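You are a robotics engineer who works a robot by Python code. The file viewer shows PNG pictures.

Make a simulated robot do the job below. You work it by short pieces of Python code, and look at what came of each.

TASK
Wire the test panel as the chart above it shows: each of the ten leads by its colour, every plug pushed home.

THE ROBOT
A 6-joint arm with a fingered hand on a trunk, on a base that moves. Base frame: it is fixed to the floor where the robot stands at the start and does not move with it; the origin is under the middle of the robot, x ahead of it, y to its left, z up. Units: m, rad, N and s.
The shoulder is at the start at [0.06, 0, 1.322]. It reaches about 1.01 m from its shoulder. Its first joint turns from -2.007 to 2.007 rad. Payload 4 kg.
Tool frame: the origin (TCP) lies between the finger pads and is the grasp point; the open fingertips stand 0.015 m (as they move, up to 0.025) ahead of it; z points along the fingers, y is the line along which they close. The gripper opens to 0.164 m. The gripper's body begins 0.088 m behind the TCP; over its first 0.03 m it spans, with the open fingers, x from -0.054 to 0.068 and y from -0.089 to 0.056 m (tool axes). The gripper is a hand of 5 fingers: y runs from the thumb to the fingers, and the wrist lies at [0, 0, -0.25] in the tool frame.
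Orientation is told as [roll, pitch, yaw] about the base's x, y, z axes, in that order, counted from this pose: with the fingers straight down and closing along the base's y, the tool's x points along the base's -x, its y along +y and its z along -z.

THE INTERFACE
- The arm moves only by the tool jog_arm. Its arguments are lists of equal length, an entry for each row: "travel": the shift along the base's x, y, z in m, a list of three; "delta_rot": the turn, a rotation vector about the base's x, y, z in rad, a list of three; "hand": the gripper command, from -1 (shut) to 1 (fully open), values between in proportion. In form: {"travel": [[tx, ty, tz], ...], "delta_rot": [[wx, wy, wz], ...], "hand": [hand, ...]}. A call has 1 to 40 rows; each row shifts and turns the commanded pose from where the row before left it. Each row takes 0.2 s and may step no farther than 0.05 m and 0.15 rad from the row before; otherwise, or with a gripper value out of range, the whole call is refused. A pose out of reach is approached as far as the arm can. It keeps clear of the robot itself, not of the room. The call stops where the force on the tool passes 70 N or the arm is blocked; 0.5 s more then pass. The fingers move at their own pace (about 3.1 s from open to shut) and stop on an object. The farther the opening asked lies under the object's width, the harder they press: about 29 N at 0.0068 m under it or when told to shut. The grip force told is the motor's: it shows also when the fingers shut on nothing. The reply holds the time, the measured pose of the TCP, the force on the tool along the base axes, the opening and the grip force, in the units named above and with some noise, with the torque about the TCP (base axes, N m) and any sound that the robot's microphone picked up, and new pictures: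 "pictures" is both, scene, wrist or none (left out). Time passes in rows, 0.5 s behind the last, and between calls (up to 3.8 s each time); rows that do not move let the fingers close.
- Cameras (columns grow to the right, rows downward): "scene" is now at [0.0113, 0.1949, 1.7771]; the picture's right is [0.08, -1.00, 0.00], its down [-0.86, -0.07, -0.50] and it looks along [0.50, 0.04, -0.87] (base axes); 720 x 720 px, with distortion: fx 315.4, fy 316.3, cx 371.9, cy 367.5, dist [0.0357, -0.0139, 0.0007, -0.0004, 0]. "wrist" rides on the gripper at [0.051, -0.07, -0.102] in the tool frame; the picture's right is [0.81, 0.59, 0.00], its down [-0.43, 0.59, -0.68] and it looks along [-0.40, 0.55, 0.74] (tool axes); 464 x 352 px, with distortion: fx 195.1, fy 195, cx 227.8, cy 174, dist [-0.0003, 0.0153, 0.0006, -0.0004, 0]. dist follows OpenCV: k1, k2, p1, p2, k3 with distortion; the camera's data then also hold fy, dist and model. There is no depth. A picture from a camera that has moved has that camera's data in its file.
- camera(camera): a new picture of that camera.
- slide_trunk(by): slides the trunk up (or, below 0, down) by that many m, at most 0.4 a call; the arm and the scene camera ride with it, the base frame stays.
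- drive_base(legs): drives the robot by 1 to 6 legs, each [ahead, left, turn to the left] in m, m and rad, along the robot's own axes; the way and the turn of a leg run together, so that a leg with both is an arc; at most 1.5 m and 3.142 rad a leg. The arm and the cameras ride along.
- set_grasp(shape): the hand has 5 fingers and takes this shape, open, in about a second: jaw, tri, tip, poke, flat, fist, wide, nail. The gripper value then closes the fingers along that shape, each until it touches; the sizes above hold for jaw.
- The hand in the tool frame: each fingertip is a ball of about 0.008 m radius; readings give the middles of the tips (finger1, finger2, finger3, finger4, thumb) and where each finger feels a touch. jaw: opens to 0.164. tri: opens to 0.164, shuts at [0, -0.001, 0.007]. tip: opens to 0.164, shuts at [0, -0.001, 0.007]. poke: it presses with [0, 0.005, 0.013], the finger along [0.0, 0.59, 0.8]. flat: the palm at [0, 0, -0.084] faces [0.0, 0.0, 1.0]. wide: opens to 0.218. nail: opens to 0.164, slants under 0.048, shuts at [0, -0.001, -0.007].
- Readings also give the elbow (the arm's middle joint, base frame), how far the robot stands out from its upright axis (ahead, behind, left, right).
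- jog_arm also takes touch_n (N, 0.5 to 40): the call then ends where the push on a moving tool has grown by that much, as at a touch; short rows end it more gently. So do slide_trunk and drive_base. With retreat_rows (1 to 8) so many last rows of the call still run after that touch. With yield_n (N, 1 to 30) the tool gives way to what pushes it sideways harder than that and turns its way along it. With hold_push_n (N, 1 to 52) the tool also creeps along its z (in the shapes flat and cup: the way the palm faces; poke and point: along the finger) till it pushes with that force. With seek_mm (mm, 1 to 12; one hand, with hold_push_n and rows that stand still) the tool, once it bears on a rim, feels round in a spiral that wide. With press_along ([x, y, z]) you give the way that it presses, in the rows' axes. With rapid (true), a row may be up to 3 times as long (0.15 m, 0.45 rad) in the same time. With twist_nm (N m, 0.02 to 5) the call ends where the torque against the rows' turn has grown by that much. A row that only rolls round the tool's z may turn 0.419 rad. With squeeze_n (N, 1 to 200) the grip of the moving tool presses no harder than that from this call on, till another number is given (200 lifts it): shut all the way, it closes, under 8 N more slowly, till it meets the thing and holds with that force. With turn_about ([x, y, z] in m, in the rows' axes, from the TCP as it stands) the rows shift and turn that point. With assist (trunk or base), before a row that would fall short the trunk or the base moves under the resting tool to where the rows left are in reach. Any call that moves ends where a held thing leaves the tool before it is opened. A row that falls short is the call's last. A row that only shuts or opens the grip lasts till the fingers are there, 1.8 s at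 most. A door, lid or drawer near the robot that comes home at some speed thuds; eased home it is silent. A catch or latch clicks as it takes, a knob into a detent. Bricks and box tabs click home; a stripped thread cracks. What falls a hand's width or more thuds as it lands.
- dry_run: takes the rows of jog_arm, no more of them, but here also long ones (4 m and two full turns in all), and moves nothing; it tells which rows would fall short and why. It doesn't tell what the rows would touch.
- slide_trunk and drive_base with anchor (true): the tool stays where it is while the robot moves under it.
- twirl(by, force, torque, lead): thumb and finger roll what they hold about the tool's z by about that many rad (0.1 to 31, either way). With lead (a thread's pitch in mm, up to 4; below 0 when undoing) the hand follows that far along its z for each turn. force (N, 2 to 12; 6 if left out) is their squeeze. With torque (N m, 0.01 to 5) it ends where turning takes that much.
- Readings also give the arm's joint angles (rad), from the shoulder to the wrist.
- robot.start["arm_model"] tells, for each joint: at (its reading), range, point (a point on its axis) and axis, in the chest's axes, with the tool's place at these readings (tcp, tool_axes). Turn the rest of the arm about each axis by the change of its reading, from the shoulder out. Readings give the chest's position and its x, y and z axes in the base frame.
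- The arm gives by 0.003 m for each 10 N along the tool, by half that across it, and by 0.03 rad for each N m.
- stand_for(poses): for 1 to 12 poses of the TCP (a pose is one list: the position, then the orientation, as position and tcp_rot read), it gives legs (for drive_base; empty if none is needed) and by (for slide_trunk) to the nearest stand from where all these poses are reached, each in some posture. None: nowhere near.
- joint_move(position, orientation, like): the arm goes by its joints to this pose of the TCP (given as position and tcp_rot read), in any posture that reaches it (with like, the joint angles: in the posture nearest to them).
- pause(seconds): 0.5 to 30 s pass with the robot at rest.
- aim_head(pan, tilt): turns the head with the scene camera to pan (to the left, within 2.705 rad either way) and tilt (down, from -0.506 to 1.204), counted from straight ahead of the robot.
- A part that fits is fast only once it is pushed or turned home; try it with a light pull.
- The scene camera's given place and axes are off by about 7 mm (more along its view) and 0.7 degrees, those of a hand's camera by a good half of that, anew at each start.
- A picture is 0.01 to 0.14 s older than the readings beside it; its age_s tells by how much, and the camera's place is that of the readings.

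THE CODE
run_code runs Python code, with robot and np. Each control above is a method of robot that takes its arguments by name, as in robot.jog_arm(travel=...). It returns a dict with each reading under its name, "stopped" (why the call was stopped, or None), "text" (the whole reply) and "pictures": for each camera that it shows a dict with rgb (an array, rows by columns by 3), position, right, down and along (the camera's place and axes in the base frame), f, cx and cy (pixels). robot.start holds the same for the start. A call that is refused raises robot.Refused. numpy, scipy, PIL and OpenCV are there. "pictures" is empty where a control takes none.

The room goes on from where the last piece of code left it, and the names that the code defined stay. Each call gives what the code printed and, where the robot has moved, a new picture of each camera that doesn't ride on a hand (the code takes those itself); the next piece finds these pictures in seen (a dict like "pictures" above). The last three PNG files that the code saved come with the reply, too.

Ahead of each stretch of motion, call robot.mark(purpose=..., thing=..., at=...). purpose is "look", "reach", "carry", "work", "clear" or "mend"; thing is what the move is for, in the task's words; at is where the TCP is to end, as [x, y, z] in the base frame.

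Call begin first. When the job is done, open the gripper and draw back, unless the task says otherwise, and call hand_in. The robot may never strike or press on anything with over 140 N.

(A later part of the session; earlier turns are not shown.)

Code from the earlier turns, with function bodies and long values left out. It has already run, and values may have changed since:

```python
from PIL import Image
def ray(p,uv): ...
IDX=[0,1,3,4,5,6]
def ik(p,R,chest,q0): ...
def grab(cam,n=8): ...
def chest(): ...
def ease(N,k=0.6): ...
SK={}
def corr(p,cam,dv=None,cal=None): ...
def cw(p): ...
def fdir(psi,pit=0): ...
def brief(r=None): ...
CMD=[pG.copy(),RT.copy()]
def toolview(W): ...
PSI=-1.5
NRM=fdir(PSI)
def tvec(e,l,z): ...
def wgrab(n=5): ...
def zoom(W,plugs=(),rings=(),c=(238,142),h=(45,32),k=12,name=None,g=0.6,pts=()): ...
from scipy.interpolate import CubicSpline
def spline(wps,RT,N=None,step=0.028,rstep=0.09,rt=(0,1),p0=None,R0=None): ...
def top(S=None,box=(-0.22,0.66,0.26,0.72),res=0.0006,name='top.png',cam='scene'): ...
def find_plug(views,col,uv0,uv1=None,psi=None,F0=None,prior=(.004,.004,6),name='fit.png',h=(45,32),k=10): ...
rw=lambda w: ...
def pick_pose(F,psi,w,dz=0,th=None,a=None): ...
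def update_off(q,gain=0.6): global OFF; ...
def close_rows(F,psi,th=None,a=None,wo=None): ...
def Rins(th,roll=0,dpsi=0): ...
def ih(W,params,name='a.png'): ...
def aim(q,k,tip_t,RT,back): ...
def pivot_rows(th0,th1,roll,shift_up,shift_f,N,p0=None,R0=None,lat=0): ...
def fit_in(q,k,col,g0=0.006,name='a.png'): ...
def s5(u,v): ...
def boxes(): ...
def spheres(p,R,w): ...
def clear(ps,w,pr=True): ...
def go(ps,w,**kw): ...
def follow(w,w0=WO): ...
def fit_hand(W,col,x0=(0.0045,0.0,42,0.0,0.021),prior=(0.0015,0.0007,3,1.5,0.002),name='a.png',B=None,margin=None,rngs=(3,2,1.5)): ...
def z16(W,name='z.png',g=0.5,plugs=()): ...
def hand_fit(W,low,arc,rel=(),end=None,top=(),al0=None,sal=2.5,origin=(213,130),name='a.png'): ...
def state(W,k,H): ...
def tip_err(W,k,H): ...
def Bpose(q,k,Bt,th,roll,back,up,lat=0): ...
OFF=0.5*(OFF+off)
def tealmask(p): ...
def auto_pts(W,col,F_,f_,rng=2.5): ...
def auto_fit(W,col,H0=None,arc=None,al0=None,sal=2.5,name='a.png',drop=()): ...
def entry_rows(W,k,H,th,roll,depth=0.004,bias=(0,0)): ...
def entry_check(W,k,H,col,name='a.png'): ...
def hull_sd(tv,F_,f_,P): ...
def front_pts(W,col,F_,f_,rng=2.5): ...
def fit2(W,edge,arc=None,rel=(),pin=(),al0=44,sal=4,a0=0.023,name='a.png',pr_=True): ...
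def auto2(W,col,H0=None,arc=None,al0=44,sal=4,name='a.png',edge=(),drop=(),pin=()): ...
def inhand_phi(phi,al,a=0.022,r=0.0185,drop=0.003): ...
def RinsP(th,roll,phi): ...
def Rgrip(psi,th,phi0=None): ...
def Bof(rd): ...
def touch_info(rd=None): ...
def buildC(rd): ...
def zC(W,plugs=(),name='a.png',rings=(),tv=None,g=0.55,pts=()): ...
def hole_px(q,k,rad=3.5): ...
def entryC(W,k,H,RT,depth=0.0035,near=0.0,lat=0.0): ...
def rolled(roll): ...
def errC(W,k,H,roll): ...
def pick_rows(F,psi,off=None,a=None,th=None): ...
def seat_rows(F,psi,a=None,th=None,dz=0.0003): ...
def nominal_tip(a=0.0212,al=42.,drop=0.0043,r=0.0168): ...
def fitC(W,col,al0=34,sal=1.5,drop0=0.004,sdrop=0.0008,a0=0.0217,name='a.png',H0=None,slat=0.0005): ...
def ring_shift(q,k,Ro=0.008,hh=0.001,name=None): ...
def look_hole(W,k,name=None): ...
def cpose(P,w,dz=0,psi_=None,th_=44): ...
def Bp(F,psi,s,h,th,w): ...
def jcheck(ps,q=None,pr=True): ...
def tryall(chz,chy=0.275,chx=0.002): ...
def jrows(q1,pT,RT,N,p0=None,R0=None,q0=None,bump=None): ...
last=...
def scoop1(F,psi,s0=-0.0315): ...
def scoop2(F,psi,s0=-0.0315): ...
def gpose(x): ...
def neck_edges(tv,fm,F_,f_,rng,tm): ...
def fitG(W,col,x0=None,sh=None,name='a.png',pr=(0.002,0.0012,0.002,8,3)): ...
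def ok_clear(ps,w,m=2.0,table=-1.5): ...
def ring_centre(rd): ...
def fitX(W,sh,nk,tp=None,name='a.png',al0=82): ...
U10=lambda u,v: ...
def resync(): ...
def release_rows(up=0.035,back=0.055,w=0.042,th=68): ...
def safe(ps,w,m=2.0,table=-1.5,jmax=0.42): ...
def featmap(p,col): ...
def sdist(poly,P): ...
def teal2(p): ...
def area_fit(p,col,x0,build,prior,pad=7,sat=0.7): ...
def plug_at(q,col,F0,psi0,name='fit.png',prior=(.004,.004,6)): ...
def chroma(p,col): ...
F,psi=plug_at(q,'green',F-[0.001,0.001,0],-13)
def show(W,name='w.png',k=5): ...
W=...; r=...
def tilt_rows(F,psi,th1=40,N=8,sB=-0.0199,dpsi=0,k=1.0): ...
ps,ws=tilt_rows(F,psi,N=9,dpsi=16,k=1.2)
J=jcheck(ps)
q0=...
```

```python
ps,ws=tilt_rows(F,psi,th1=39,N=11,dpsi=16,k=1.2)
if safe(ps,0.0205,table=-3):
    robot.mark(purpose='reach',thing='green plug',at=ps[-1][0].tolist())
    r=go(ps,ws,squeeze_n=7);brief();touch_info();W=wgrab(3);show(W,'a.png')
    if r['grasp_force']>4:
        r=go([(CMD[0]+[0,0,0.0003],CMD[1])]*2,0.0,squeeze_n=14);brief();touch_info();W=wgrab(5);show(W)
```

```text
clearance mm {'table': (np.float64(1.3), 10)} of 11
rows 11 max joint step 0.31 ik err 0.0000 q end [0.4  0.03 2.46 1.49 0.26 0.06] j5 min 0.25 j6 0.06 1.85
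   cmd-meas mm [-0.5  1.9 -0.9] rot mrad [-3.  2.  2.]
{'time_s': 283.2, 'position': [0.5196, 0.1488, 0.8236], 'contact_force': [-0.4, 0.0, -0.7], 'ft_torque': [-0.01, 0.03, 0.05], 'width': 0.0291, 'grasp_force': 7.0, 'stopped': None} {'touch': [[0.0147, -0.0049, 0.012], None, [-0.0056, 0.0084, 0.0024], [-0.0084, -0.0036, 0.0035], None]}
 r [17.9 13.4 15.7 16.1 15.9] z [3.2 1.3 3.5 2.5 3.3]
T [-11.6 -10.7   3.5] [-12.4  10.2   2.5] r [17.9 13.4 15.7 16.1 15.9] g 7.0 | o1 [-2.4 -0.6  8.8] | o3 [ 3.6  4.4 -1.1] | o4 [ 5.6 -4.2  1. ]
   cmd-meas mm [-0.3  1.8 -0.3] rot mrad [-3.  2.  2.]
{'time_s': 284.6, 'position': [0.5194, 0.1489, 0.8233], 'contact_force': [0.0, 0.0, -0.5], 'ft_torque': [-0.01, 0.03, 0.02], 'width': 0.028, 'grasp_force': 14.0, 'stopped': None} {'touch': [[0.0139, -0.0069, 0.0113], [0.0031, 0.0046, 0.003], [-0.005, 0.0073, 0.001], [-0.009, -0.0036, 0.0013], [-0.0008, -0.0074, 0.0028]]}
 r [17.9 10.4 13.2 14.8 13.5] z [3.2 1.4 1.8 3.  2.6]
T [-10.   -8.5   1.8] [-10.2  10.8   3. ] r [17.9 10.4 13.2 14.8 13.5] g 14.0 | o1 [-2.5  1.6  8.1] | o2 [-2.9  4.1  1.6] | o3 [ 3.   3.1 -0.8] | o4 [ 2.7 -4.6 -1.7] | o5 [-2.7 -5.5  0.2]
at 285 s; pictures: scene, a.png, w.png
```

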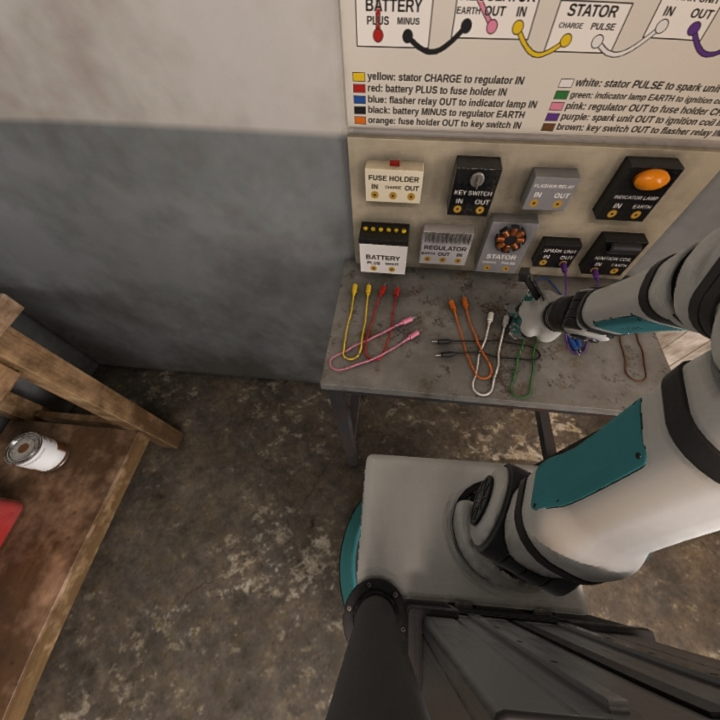

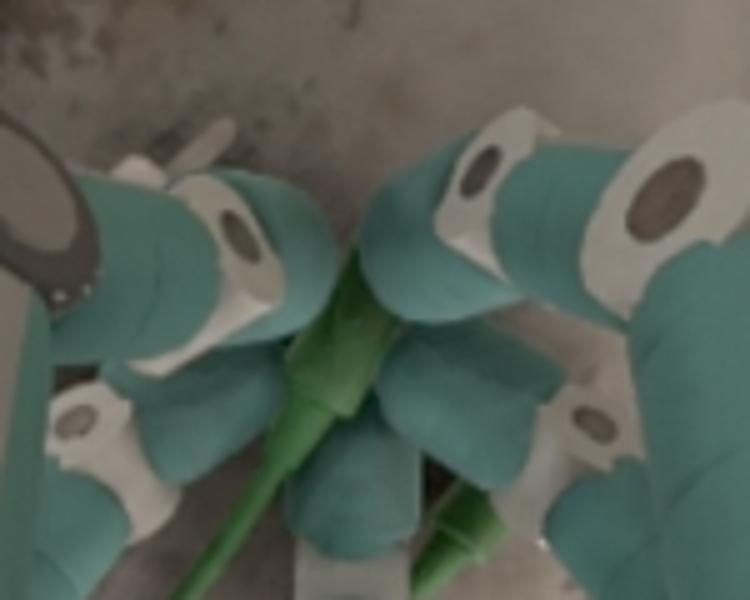

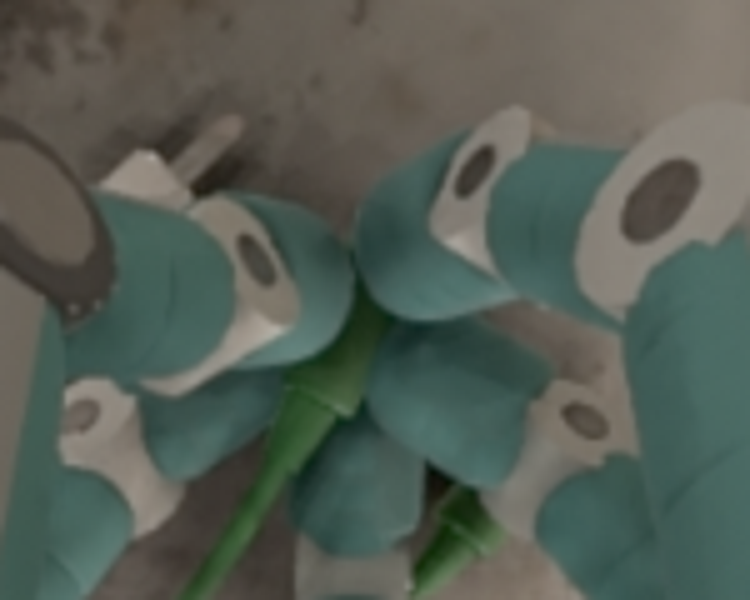

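```python
G=fitG(W,'green')
pT=np.array([0.425,0.135,0.97]);RT=Rgrip(0,14)
ps=spline([CMD[0]+[-0.004,0,0.035],np.array([0.475,0.143,0.925]),pT],RT,step=0.022,rstep=0.045)
J=jcheck(ps)
if safe(ps,0.012):
    robot.mark(purpose='carry',thing='green plug',at=pT.tolist())
    r=go(ps,0.0);brief()
    robot.mark(purpose='carry',thing='green lead',at=(pT+[0,0,0.17]).tolist())
    last=r=robot.slide_trunk(by=0.17);CMD[0]=CMD[0]+[0,0,0.17];brief();print(r['chest position'],CMD[0])
    S=grab('scene',4);Image.fromarray(S['rgb'][150:500,370:720]).resize((1050,1050),Image.BICUBIC).save('s.png')
    W=wgrab(2);Image.fromarray(W['rgb']).resize((928,704),Image.BICUBIC).save('w.png')
```

```text
shoulder [-3.4  1.5 -1.6] alpha 45.3 yaw -0.0 D 11.8 tip [24.   1.5 26.2] sd up 1.7 lat 1.4 a_pair 26.9 below 7.5 13 [ 0.1 -0.6 -0.5 -0.6]
[[ 0.39  0.01  2.44  1.3   0.26  0.26  0.    0.21]
 [ 0.38 -0.02  2.42  1.04  0.27  0.53  0.    0.26]
 [ 0.38 -0.05  2.39  0.79  0.32  0.79  0.    0.26]
 [ 0.38 -0.08  2.37  0.59  0.38  0.99  0.    0.2 ]
 [ 0.38 -0.11  2.34  0.45  0.46  1.13  0.    0.14]
 [ 0.38 -0.15  2.32  0.35  0.55  1.23  0.    0.1 ]
 [ 0.39 -0.18  2.29  0.28  0.64  1.29  0.    0.09]
 [ 0.39 -0.2   2.27  0.23  0.72  1.34  0.    0.09]
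 [ 0.4  -0.22  2.24  0.19  0.8   1.37  0.    0.08]
 [ 0.41 -0.24  2.23  0.16  0.87  1.39  0.    0.07]
 [ 0.41 -0.26  2.21  0.14  0.93  1.4   0.    0.06]
 [ 0.42 -0.27  2.2   0.13  0.98  1.41  0.    0.05]
 [ 0.42 -0.28  2.19  0.12  1.01  1.41  0.    0.03]]
clearance mm {'table': (np.float64(11.2), 0)} of 13
rows 13 max joint step 0.26 ik err 0.0000 q end [ 0.42 -0.28  2.19  0.12  1.01  1.41] j5 min 0.26 j6 0.26 1.41
   cmd-meas mm [ 0.6 -0.1 -1.2] rot mrad [-0. -1.  2.]
{'time_s': 287.6, 'position': [0.4244, 0.1351, 0.9712], 'contact_force': [-0.4, 0.5, -0.3], 'ft_torque': [0.02, -0.01, -0.04], 'width': 0.0274, 'grasp_force': 13.2, 'stopped': None} {'touch': [[0.0133, -0.0072, 0.0117], [0.0025, 0.004, 0.0033], [-0.0051, 0.0074, 0.0003], [-0.0088, -0.0036, 0.001], [-0.0006, -0.0072, 0.0029]]}
 r [17.  10.4 13.2 14.1 12.1] z [4.  1.4 1.8 2.9 0.8]
{'time_s': 290.3, 'position': [0.4243, 0.1357, 1.1403], 'contact_force': [0.8, -0.7, -0.9], 'ft_torque': [-0.02, -0.04, -0.03], 'width': 0.0275, 'grasp_force': 14.3, 'stopped': None} {'touch': [[0.0131, -0.007, 0.0124], [0.0036, 0.0049, 0.0022], [-0.005, 0.008, 0.0012], [-0.0089, -0.0036, 0.0015], [-0.0013, -0.0069, 0.0035]]}
 r [17.   9.8 13.2 14.1 12.1] z [4.  0.8 1.8 2.9 0.8]
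[0.0007, 0.2754, 1.1317] [0.425 0.135 1.14 ]
at 290 s; pictures: scene, a.png, s.png, w.png
```

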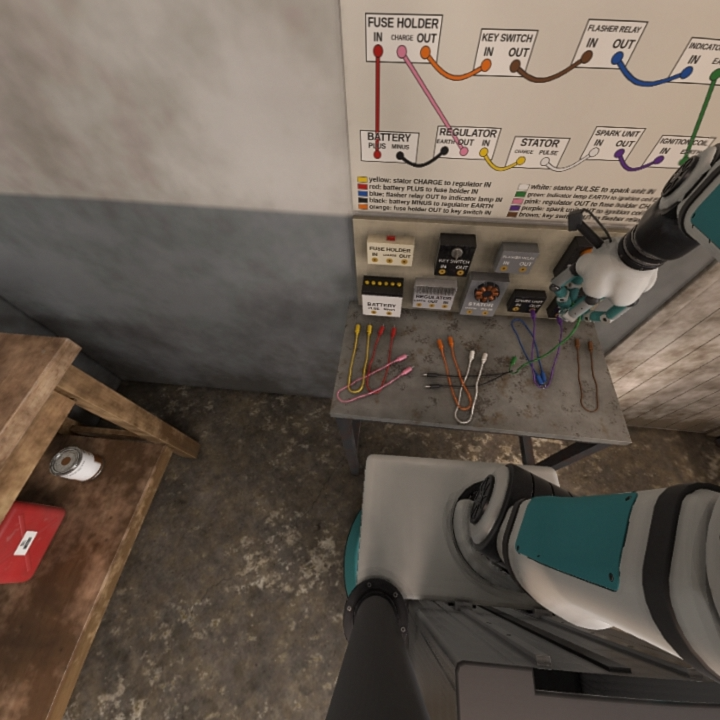

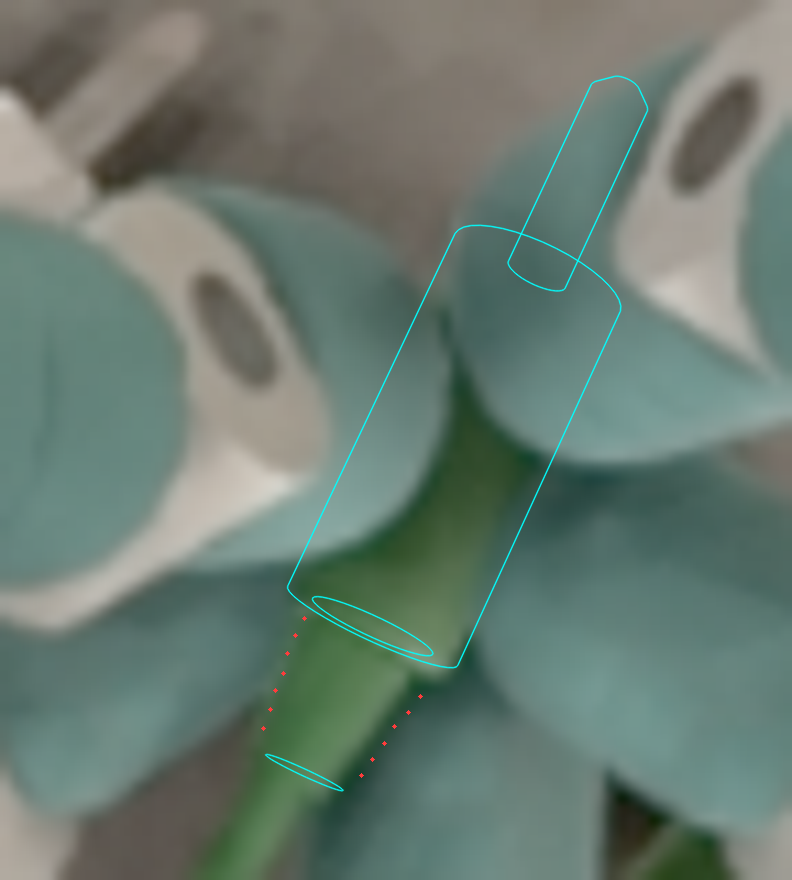

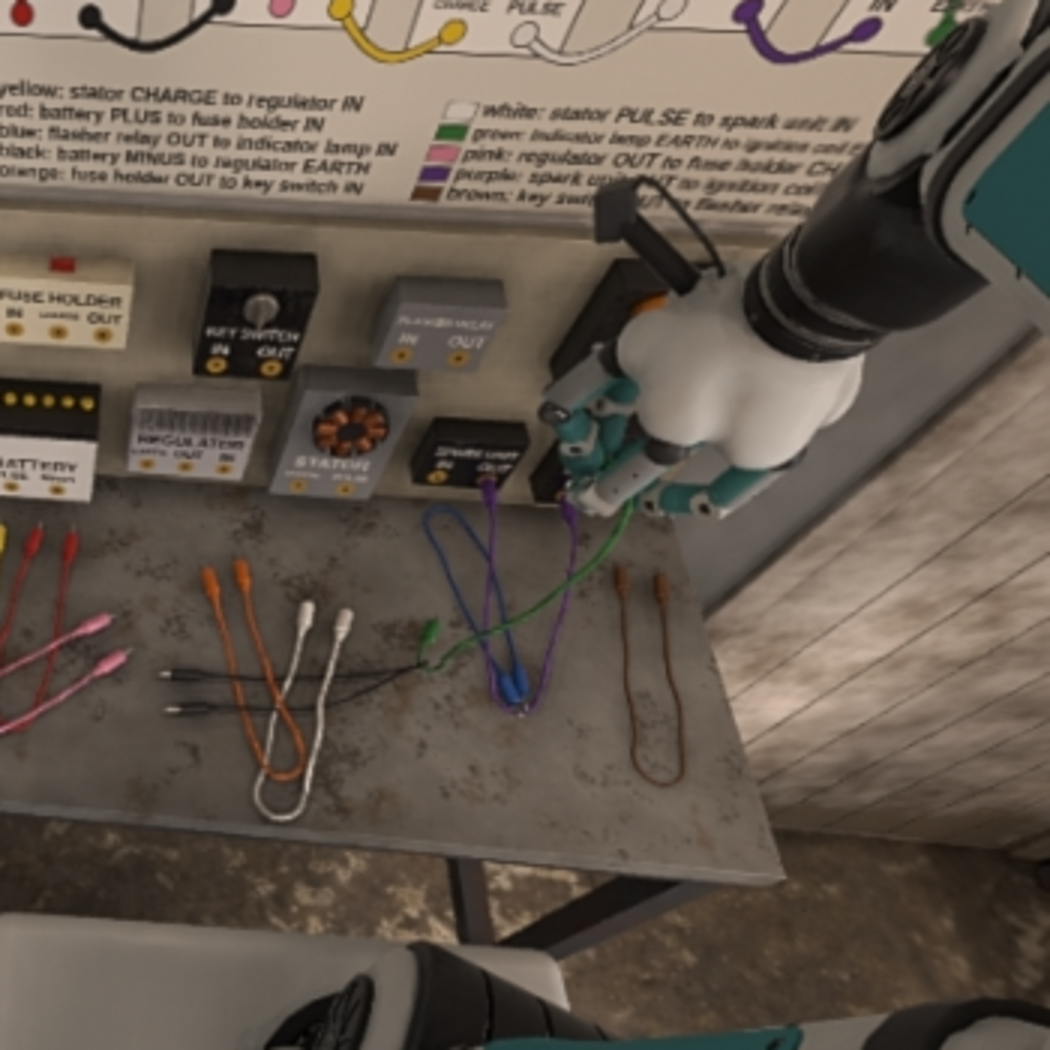

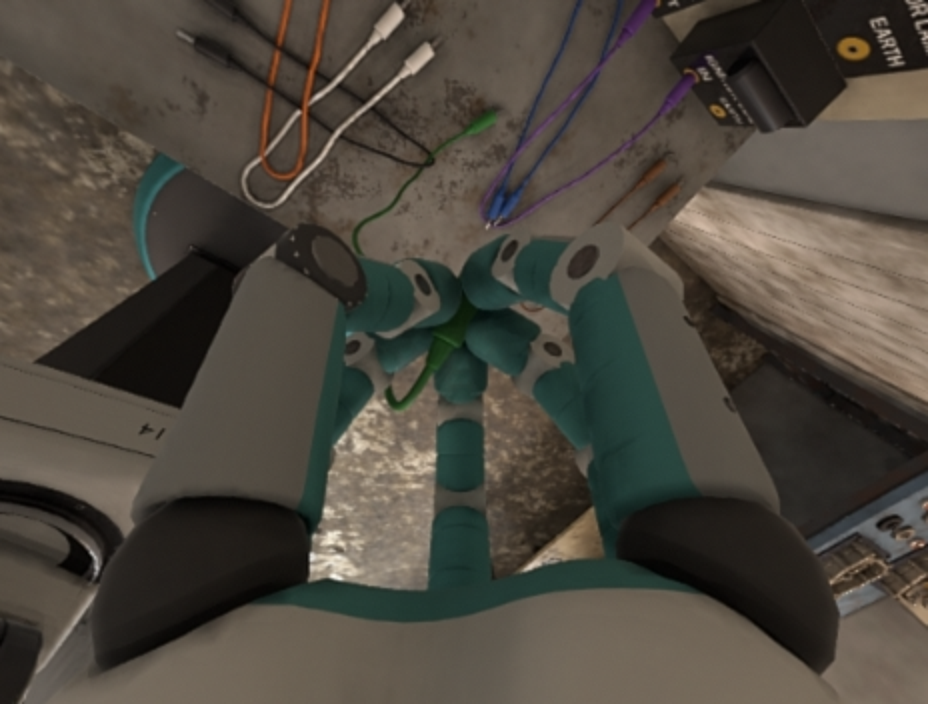

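```python
def views2(box=(150,500,370,720)):
    global S,W
    S=grab('scene',4);Image.fromarray(np.clip(S['rgbf'][box[0]:box[1],box[2]:box[3]]*1.3,0,255).astype(np.uint8)).resize((1050,1050),Image.BICUBIC).save('s.png')
    W=wgrab(3);Image.fromarray(np.clip(255*(W['rgbf']/255)**0.75,0,255).astype(np.uint8)).resize((1160,880),Image.BICUBIC).save('w.png')
def trunk(by):
    global last
    last=r=robot.slide_trunk(by=by);CMD[0]=CMD[0]+[0,0,by];print(r['chest position'],r['position'],CMD[0],r['stopped'],r['grasp_force']);return r
robot.mark(purpose='carry',thing='green lead',at=(CMD[0]+[0,0,0.15]).tolist())
trunk(0.15);views2((200,550,370,720))
```

```text
[0.0001, 0.2748, 1.282] [0.426, 0.1351, 1.2899] [0.425 0.135 1.29 ] None 13.9
at 294 s; pictures: scene, s.png, w.png
```

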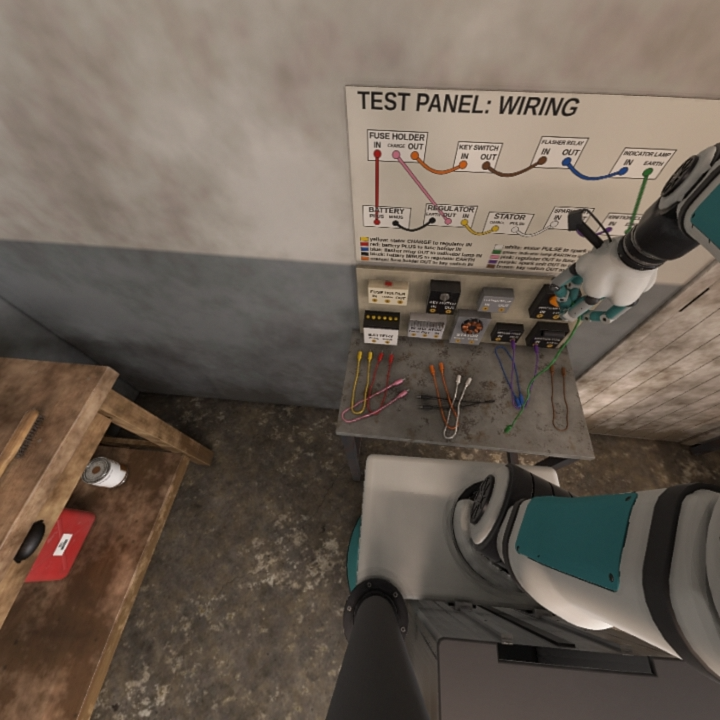

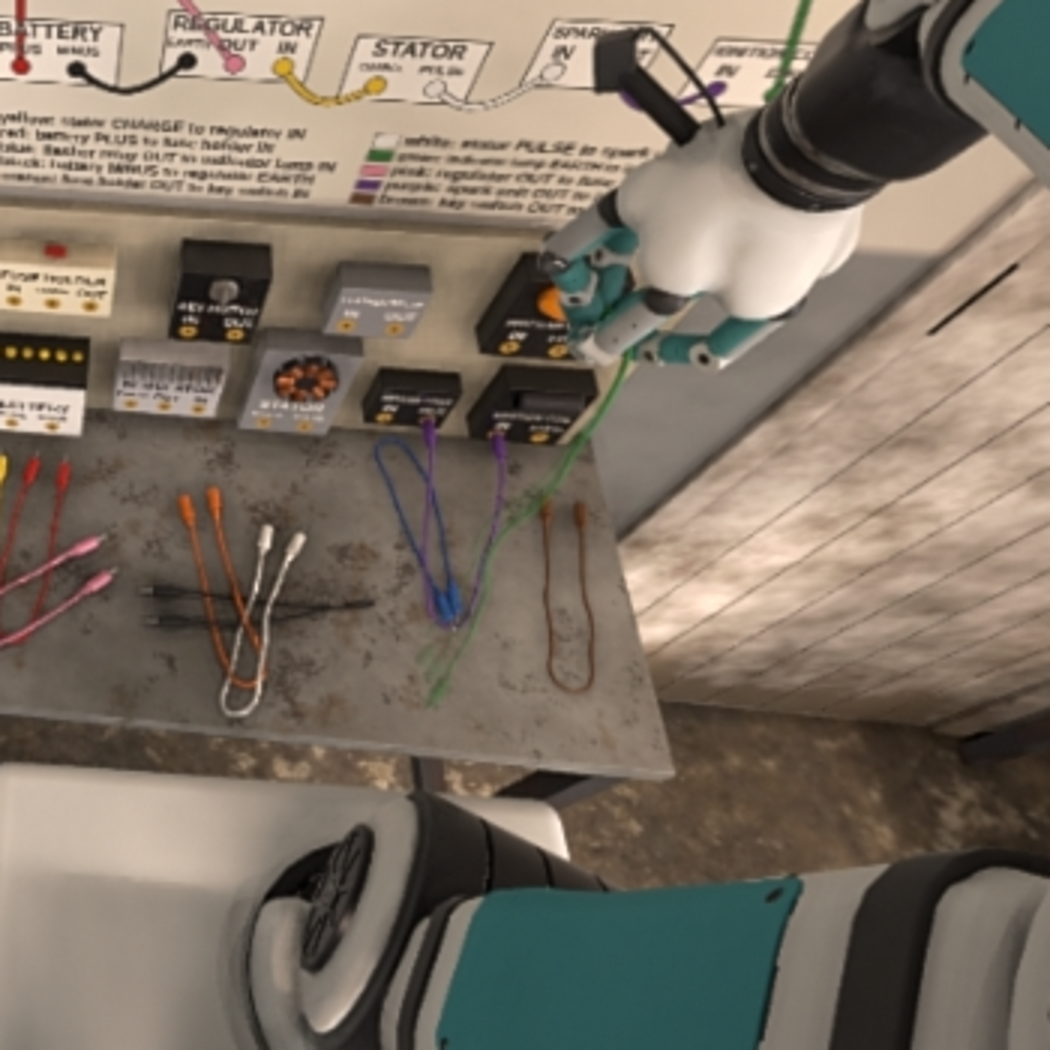

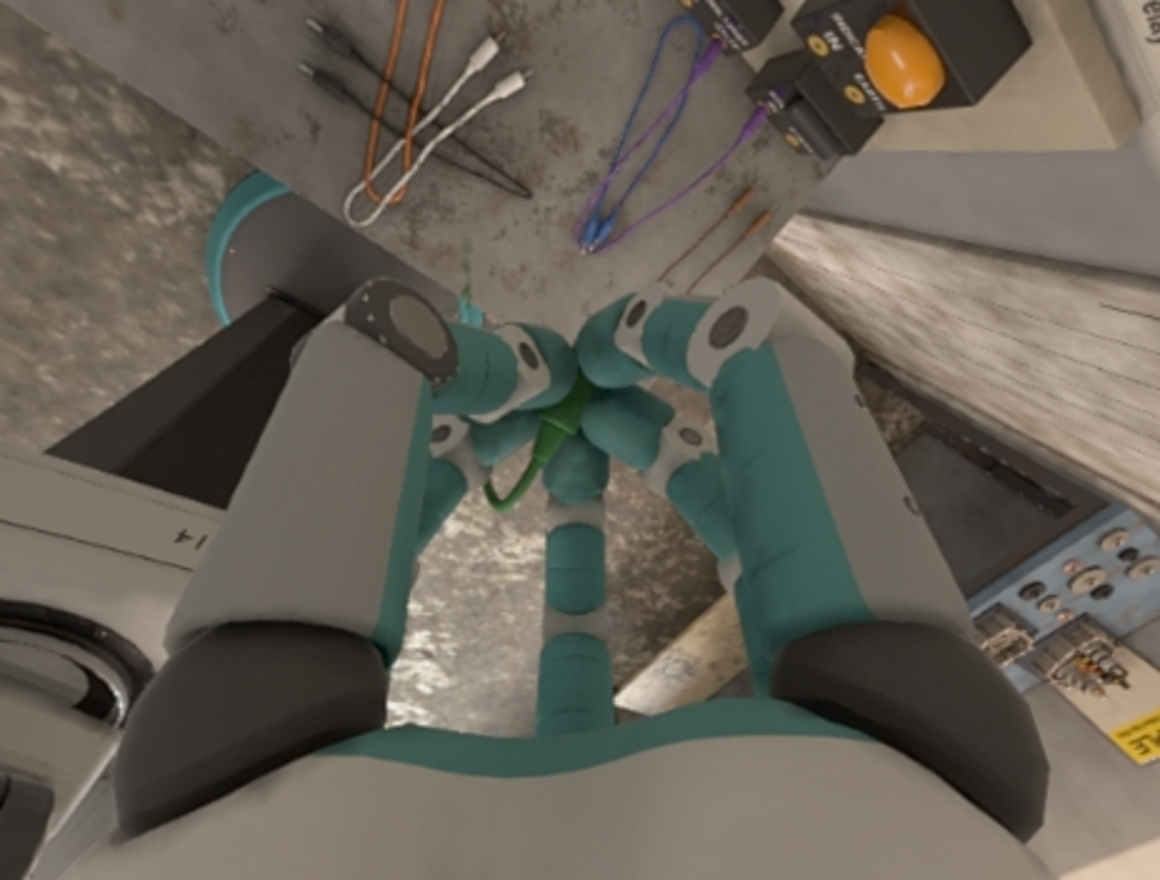

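```python
ims=[];SS=[]
for i in range(4):
    s=robot.camera(camera='scene')['pictures']['scene'];SS.append(s);ims.append(np.array(Image.fromarray(s['rgb'][380:460,480:560]).resize((400,400),Image.BICUBIC)))
iw=[];WW=[]
for i in range(4):
    s=robot.camera(camera='wrist')['pictures']['wrist'];WW.append(s);iw.append(np.array(Image.fromarray(s['rgb'][70:150,150:230]).resize((400,400),Image.BICUBIC)))
Image.fromarray(np.clip(np.vstack([np.hstack(ims),np.hstack(iw)])*1.3,0,255).astype(np.uint8)).save('a.png')
```

```text
at 298 s; pictures: a.png
```

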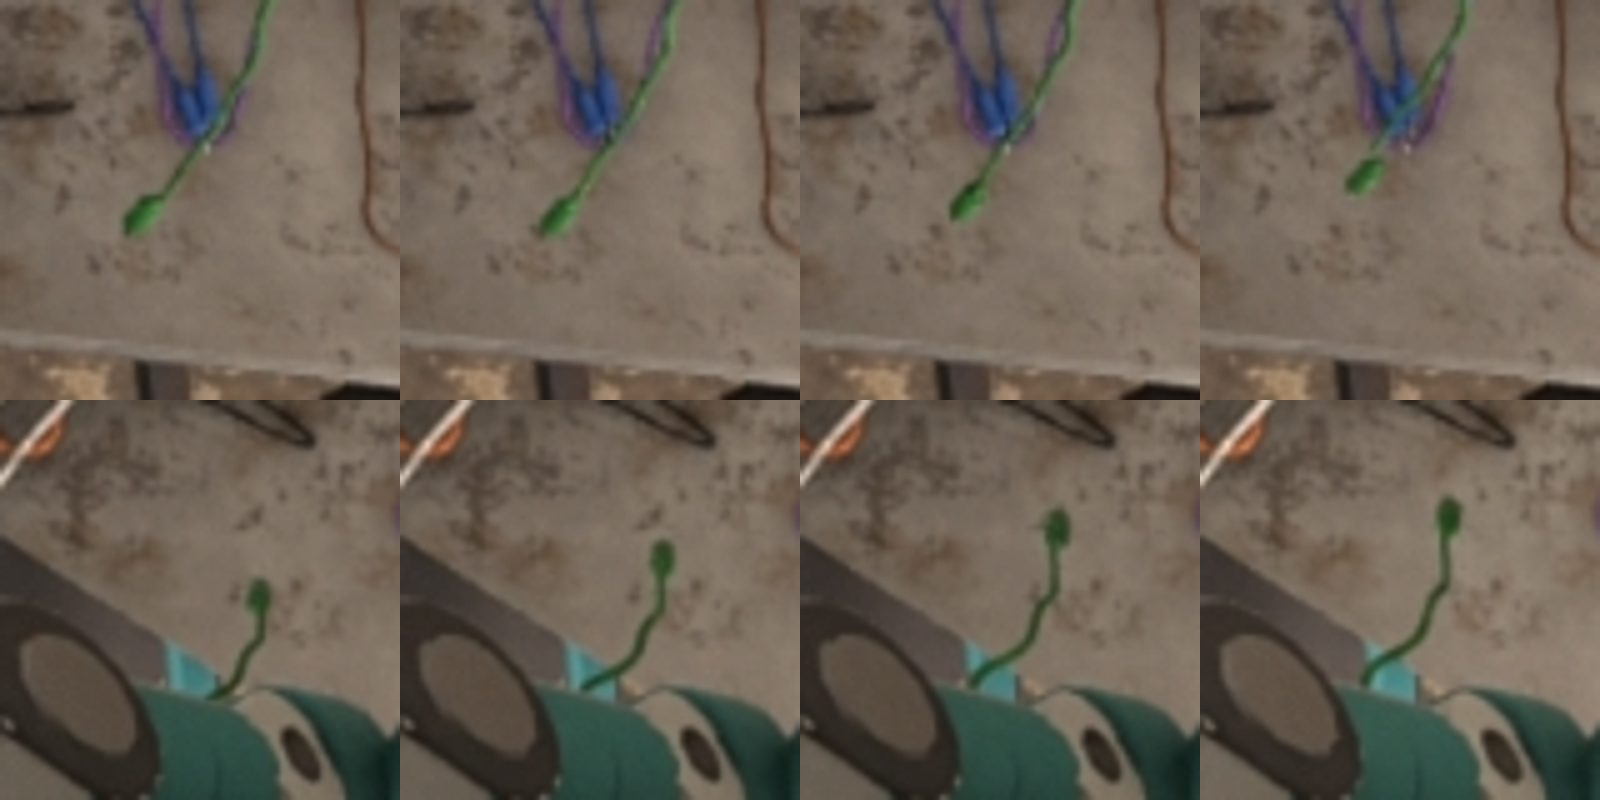

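```python
def tri(views,uvs):
    A=np.zeros((3,3));b=np.zeros(3)
    for p,uv in zip(views,uvs):
        v=ray(p,np.array(uv,float));v=v/np.linalg.norm(v);M=np.eye(3)-np.outer(v,v);A+=M;b+=M@p['position']
    return np.linalg.solve(A,b)
print(tri([corr(SS[0],'scene'),cw(WW[0])],[(512,417),(200.5,100)]),CMD[0])
q0=np.array(last['joint angles'])
for P_,ps_,th_ in [((0.50,0.135,1.29),0,20),((0.585,0.125,1.28),0,25),((0.585,0.125,1.24),0,25),((0.55,0.11,1.19),0,28),((0.50,0.085,1.13),0,30),((0.49,0.04,1.07),0,35),((0.51,-0.01,1.0),0,40),((0.56,-0.06,0.92),0,45),((0.60,-0.072,0.865),-1.5,50),((0.61,-0.072,0.86),-1.5,79)]:
    q0,e=ik(np.array(P_),Rgrip(ps_,th_),chest(),q0);print(P_,th_,q0[IDX].round(2),round(e,4))
```

```text
[0.3828 0.1119 0.8738] [0.425 0.135 1.29 ]
(0.5, 0.135, 1.29) 20 [ 0.37 -0.14  2.09  0.16  0.87  1.44] 0.0
(0.585, 0.125, 1.28) 25 [0.34 0.05 1.93 0.2  0.76 1.43] 0.0
(0.585, 0.125, 1.24) 25 [0.34 0.1  1.98 0.23 0.66 1.4 ] 0.0
(0.55, 0.11, 1.19) 28 [0.41 0.07 2.17 0.41 0.48 1.15] 0.0
(0.5, 0.085, 1.13) 30 [0.53 0.1  2.33 0.83 0.35 0.62] 0.0
(0.49, 0.04, 1.07) 35 [ 0.68  0.29  2.34  1.55  0.37 -0.25] 0.0
(0.51, -0.01, 1.0) 40 [ 0.77  0.58  2.2   1.92  0.5  -0.72] 0.0
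(0.56, -0.06, 0.92) 45 [ 0.8   0.9   1.92  2.03  0.6  -0.86] 0.0
(0.6, -0.072, 0.865) 50 [ 0.77  1.11  1.74  2.17  0.68 -0.95] 0.0
(0.61, -0.072, 0.86) 79 [ 0.84  1.41  1.58  2.3   1.27 -1.14] 0.0
at 298 s; pictures: none, as the robot has not moved
```

```python
def kpath(keys,Ns,p0=None,k0=None):
    """smooth path through (x,y,z,psi,theta) keys, Ns rows between them"""
    from scipy.interpolate import PchipInterpolator
    K=np.array([list(CMD[0] if p0 is None else p0)+list(k0)]+[list(k) for k in keys],float);t=np.r_[0,np.cumsum(Ns)]
    sp=CubicSpline(t,K,bc_type='clamped');Q=sp(np.arange(1,t[-1]+1))
    return [(x[:3].copy(),Rgrip(x[3],x[4])) for x in Q]
ps1=kpath([(0.51,0.14,1.285,0,16),(0.587,0.143,1.245,0,18)],[6,7],k0=(0,14))
pe=SK['coilE']-0.052*NRM+[0,0,0.008]
ps2=kpath([(0.548,0.133,1.195,0,20),(0.478,0.115,1.13,0,24),(0.445,0.07,1.075,0,28),(0.455,0.015,1.02,0,33),(0.51,-0.03,0.95,-1,42),(*pe,PSI,55)],[5,4,4,4,4,7],p0=ps1[-1][0],k0=(0,18))
print(safe(ps1,0.012));J=jcheck(ps1+ps2,pr=False);print(J[13::2].round(2));print(ok_clear(ps2,0.012))
```

```text
clearance mm {} of 13
rows 13 max joint step 0.05 ik err 0.0000 q end [0.28 0.14 1.89 0.11 0.81 1.54] j5 min 0.81 j6 1.42 1.54
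True
[[ 0.28  0.14  1.9   0.12  0.81  1.54  0.    0.01]
 [ 0.3   0.12  1.96  0.14  0.74  1.5   0.    0.04]
 [ 0.33  0.09  2.09  0.18  0.64  1.42  0.    0.07]
 [ 0.38  0.06  2.24  0.29  0.51  1.27  0.    0.09]
 [ 0.46  0.04  2.37  0.48  0.39  1.01  0.    0.15]
 [ 0.55  0.08  2.43  0.79  0.33  0.61  0.    0.21]
 [ 0.65  0.16  2.44  1.15  0.31  0.17  0.    0.22]
 [ 0.73  0.27  2.41  1.44  0.34 -0.2   0.    0.18]
 [ 0.78  0.41  2.35  1.69  0.39 -0.5   0.    0.14]
 [ 0.81  0.57  2.25  1.9   0.47 -0.74  0.    0.11]
 [ 0.81  0.74  2.13  2.06  0.57 -0.9   0.    0.09]
 [ 0.81  0.91  1.99  2.16  0.67 -0.99  0.    0.08]
 [ 0.8   1.05  1.86  2.2   0.75 -1.02  0.    0.07]
 [ 0.8   1.14  1.77  2.22  0.79 -1.03  0.    0.04]]
clearance mm {'barrel': (np.float64(11.9), 27)} of 28
True
at 298 s; pictures: none, as the robot has not moved
```

```python
TIP0=tvec(0.024,0.0012,0.0253)
def pre(k,th,back,tip=None,roll=0):
    R=Rins(th,roll);return SK[k]-back*NRM-R@(TIP0 if tip is None else tip)-OFF,R
for th_ in(48,52,56): print(th_,clear([pre('coilE',th_,0)],0.016,pr=False))
pe,Re=pre('coilE',53,0.010)
ps2=kpath([(0.548,0.133,1.195,0,20),(0.478,0.115,1.13,0,24),(0.445,0.07,1.075,0,28),(0.455,0.015,1.02,0,33),(0.51,-0.03,0.95,-1,42),(*pe,PSI,53)],[5,4,4,4,4,7],p0=ps1[-1][0],k0=(0,18))
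if ok_clear(ps2,0.016):
    robot.mark(purpose='carry',thing='green lead',at=pe.tolist())
    r=go(ps1+ps2[:9],0.0);brief()
    S=grab('scene',2);Image.fromarray(np.clip(S['rgbf'][280:480,420:620]*1.3,0,255).astype(np.uint8)).resize((1000,1000),Image.BICUBIC).save('s.png')
    W=wgrab(2);Image.fromarray(np.clip(255*(W['rgbf']/255)**0.75,0,255).astype(np.uint8)).resize((1160,880),Image.BICUBIC).save('w.png')
```

```text
48 {'coilIN': (np.float64(6.2), 0), 'barrel': (np.float64(-6.2), 0)}
52 {'coilIN': (np.float64(7.9), 0), 'barrel': (np.float64(-2.3), 0)}
56 {'coilIN': (np.float64(9.5), 0), 'barrel': (np.float64(1.8), 0)}
clearance mm {'barrel': (np.float64(8.4), 27)} of 28
   cmd-meas mm [-0.1 -0.4 -0.4] rot mrad [ 2. -4.  6.]
{'time_s': 303.6, 'position': [0.4781, 0.1154, 1.1304], 'contact_force': [-0.2, -1.2, -1.3], 'ft_torque': [-0.01, 0.0, 0.02], 'width': 0.0274, 'grasp_force': 14.1, 'stopped': None} {'touch': [[0.0082, -0.0032, 0.0074], [0.0031, 0.0046, 0.0009], [-0.0019, 0.0061, 0.0001], [-0.0055, -0.0027, 0.0006], [-0.0006, -0.0084, 0.0021]]}
 r [12.6 10.4 10.3 11.6 12.7] z [1.7 0.9 0.6 2.3 2.2]
at 304 s; pictures: scene, s.png, w.png
```

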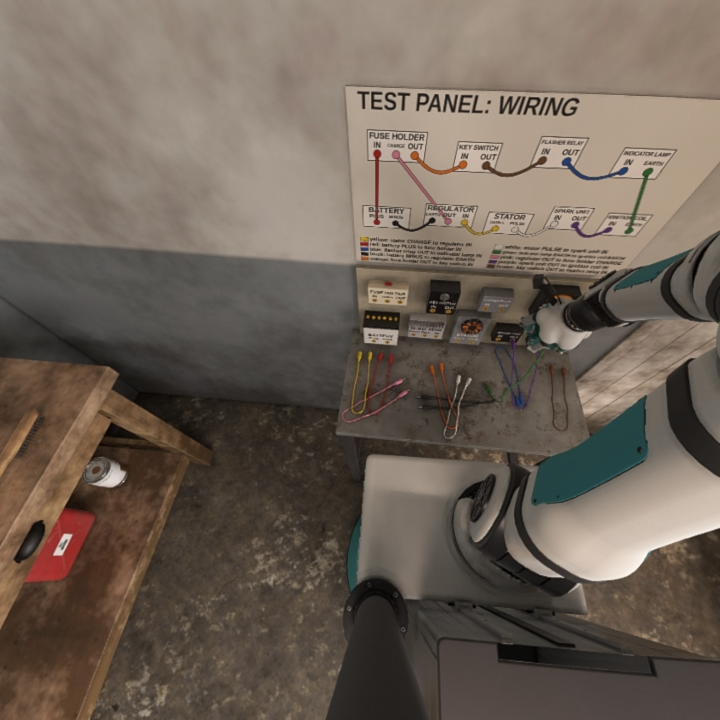

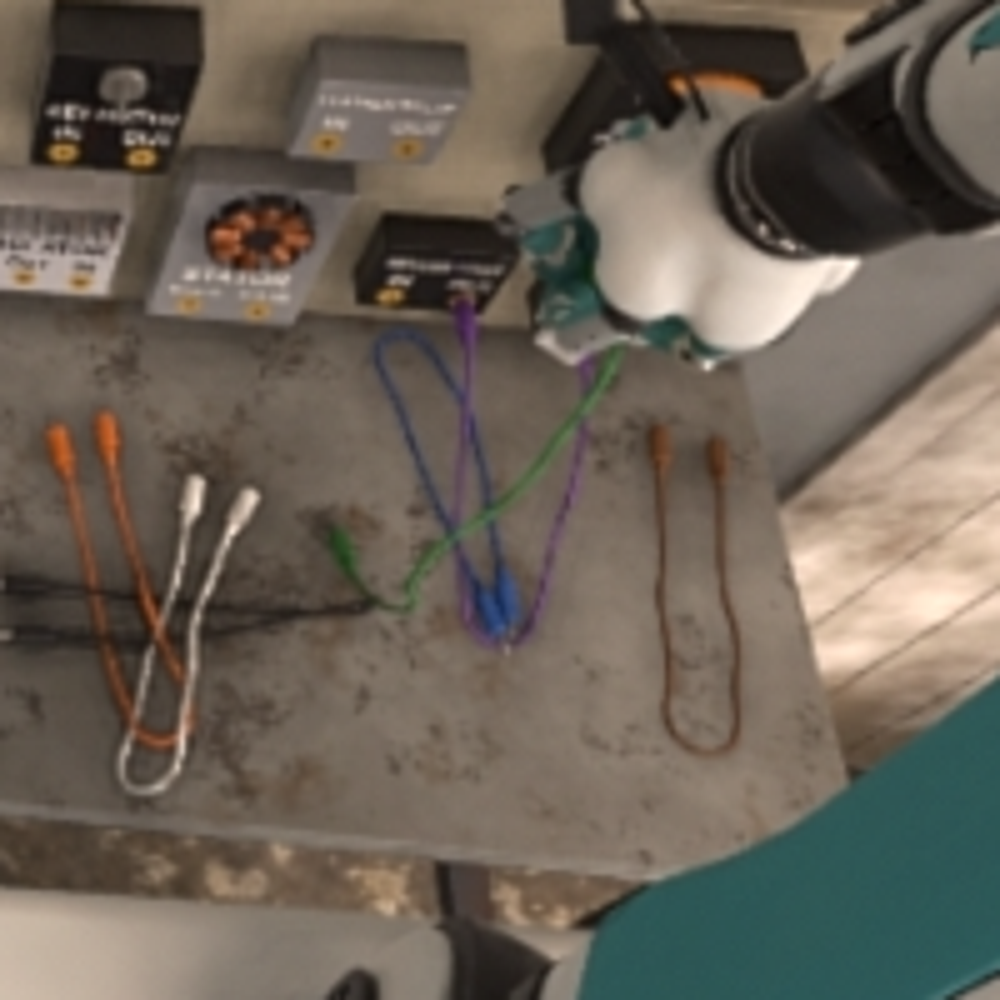

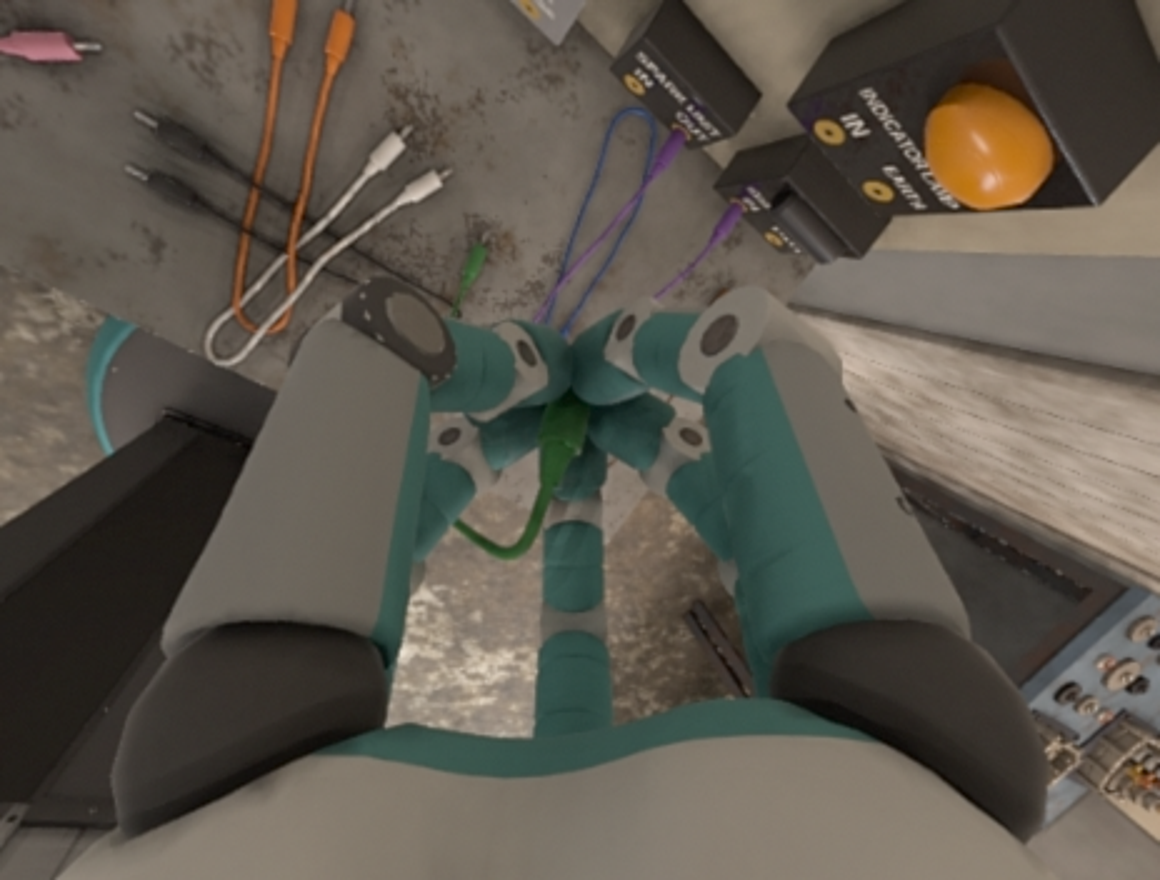

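```python
TIPX=tvec(0.005,0.0015,0.035);TIPM=tvec(0.011,0.0013,0.033)
pe,Re=pre('coilE',72,0.012,TIPM)
ps=kpath([(0.447,0.07,1.075,0,30),(0.457,0.012,1.015,0,39),(0.515,-0.035,0.94,-1,54),(*pe,PSI,72)],[5,4,4,7],k0=(0,24))
if safe(ps,0.012):
    robot.mark(purpose='carry',thing='green plug',at=pe.tolist())
    r=go(ps,0.0);brief();touch_info()
    W=wgrab(6);look_hole(W,'coilE');zoom(toolview(W),c=(226,152),h=(30,44),k=10,g=0.5,name='a.png')
    Image.fromarray(np.clip(255*(W['rgbf']/255)**0.75,0,255).astype(np.uint8)).resize((928,704),Image.BICUBIC).save('w.png')
```

```text
clearance mm {} of 20
rows 20 max joint step 0.31 ik err 0.0000 q end [ 0.85  1.34  1.66  2.28  1.16 -1.14] j5 min 0.31 j6 -1.15 0.96
   cmd-meas mm [-1.3  0.7  0.5] rot mrad [-8. -0. -3.]
{'time_s': 309.0, 'position': [0.5971, -0.0723, 0.8539], 'contact_force': [0.3, 0.4, -0.3], 'ft_torque': [0.03, 0.0, 0.02], 'width': 0.027, 'grasp_force': 13.7, 'stopped': None} {'touch': [[0.0079, -0.0034, 0.0063], [0.002, 0.0049, 0.0009], [-0.002, 0.006, -0.0004], [-0.0056, -0.0019, 0.0008], [0.0013, -0.0078, 0.001]]}
 r [13.1 10.4 10.3 11.6 12.7] z [0.8 0.9 0.6 2.3 2.2]
T [-8.  -6.4  0.6] [-9.5  6.7  2.3] r [13.1 10.4 10.3 11.6 12.7] g 13.7 | o1 [-4.6  0.2  5.5] | o2 [-2.8  4.6  0. ] | o3 [ 4.2  1.4 -1. ] | o4 [ 4.8 -3.1 -1.5] | o5 [ 0.3 -5.2 -1.2]
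ring [-1.8 -2.7] [0.2  0.13] 42 hole [-1.8 -2.5] 37
refine ['coilE'] [ 1.3  1.8  0.3 -0.5  0.3  0.1] max res 0.4
at 309 s; pictures: scene, a.png, w.png
```

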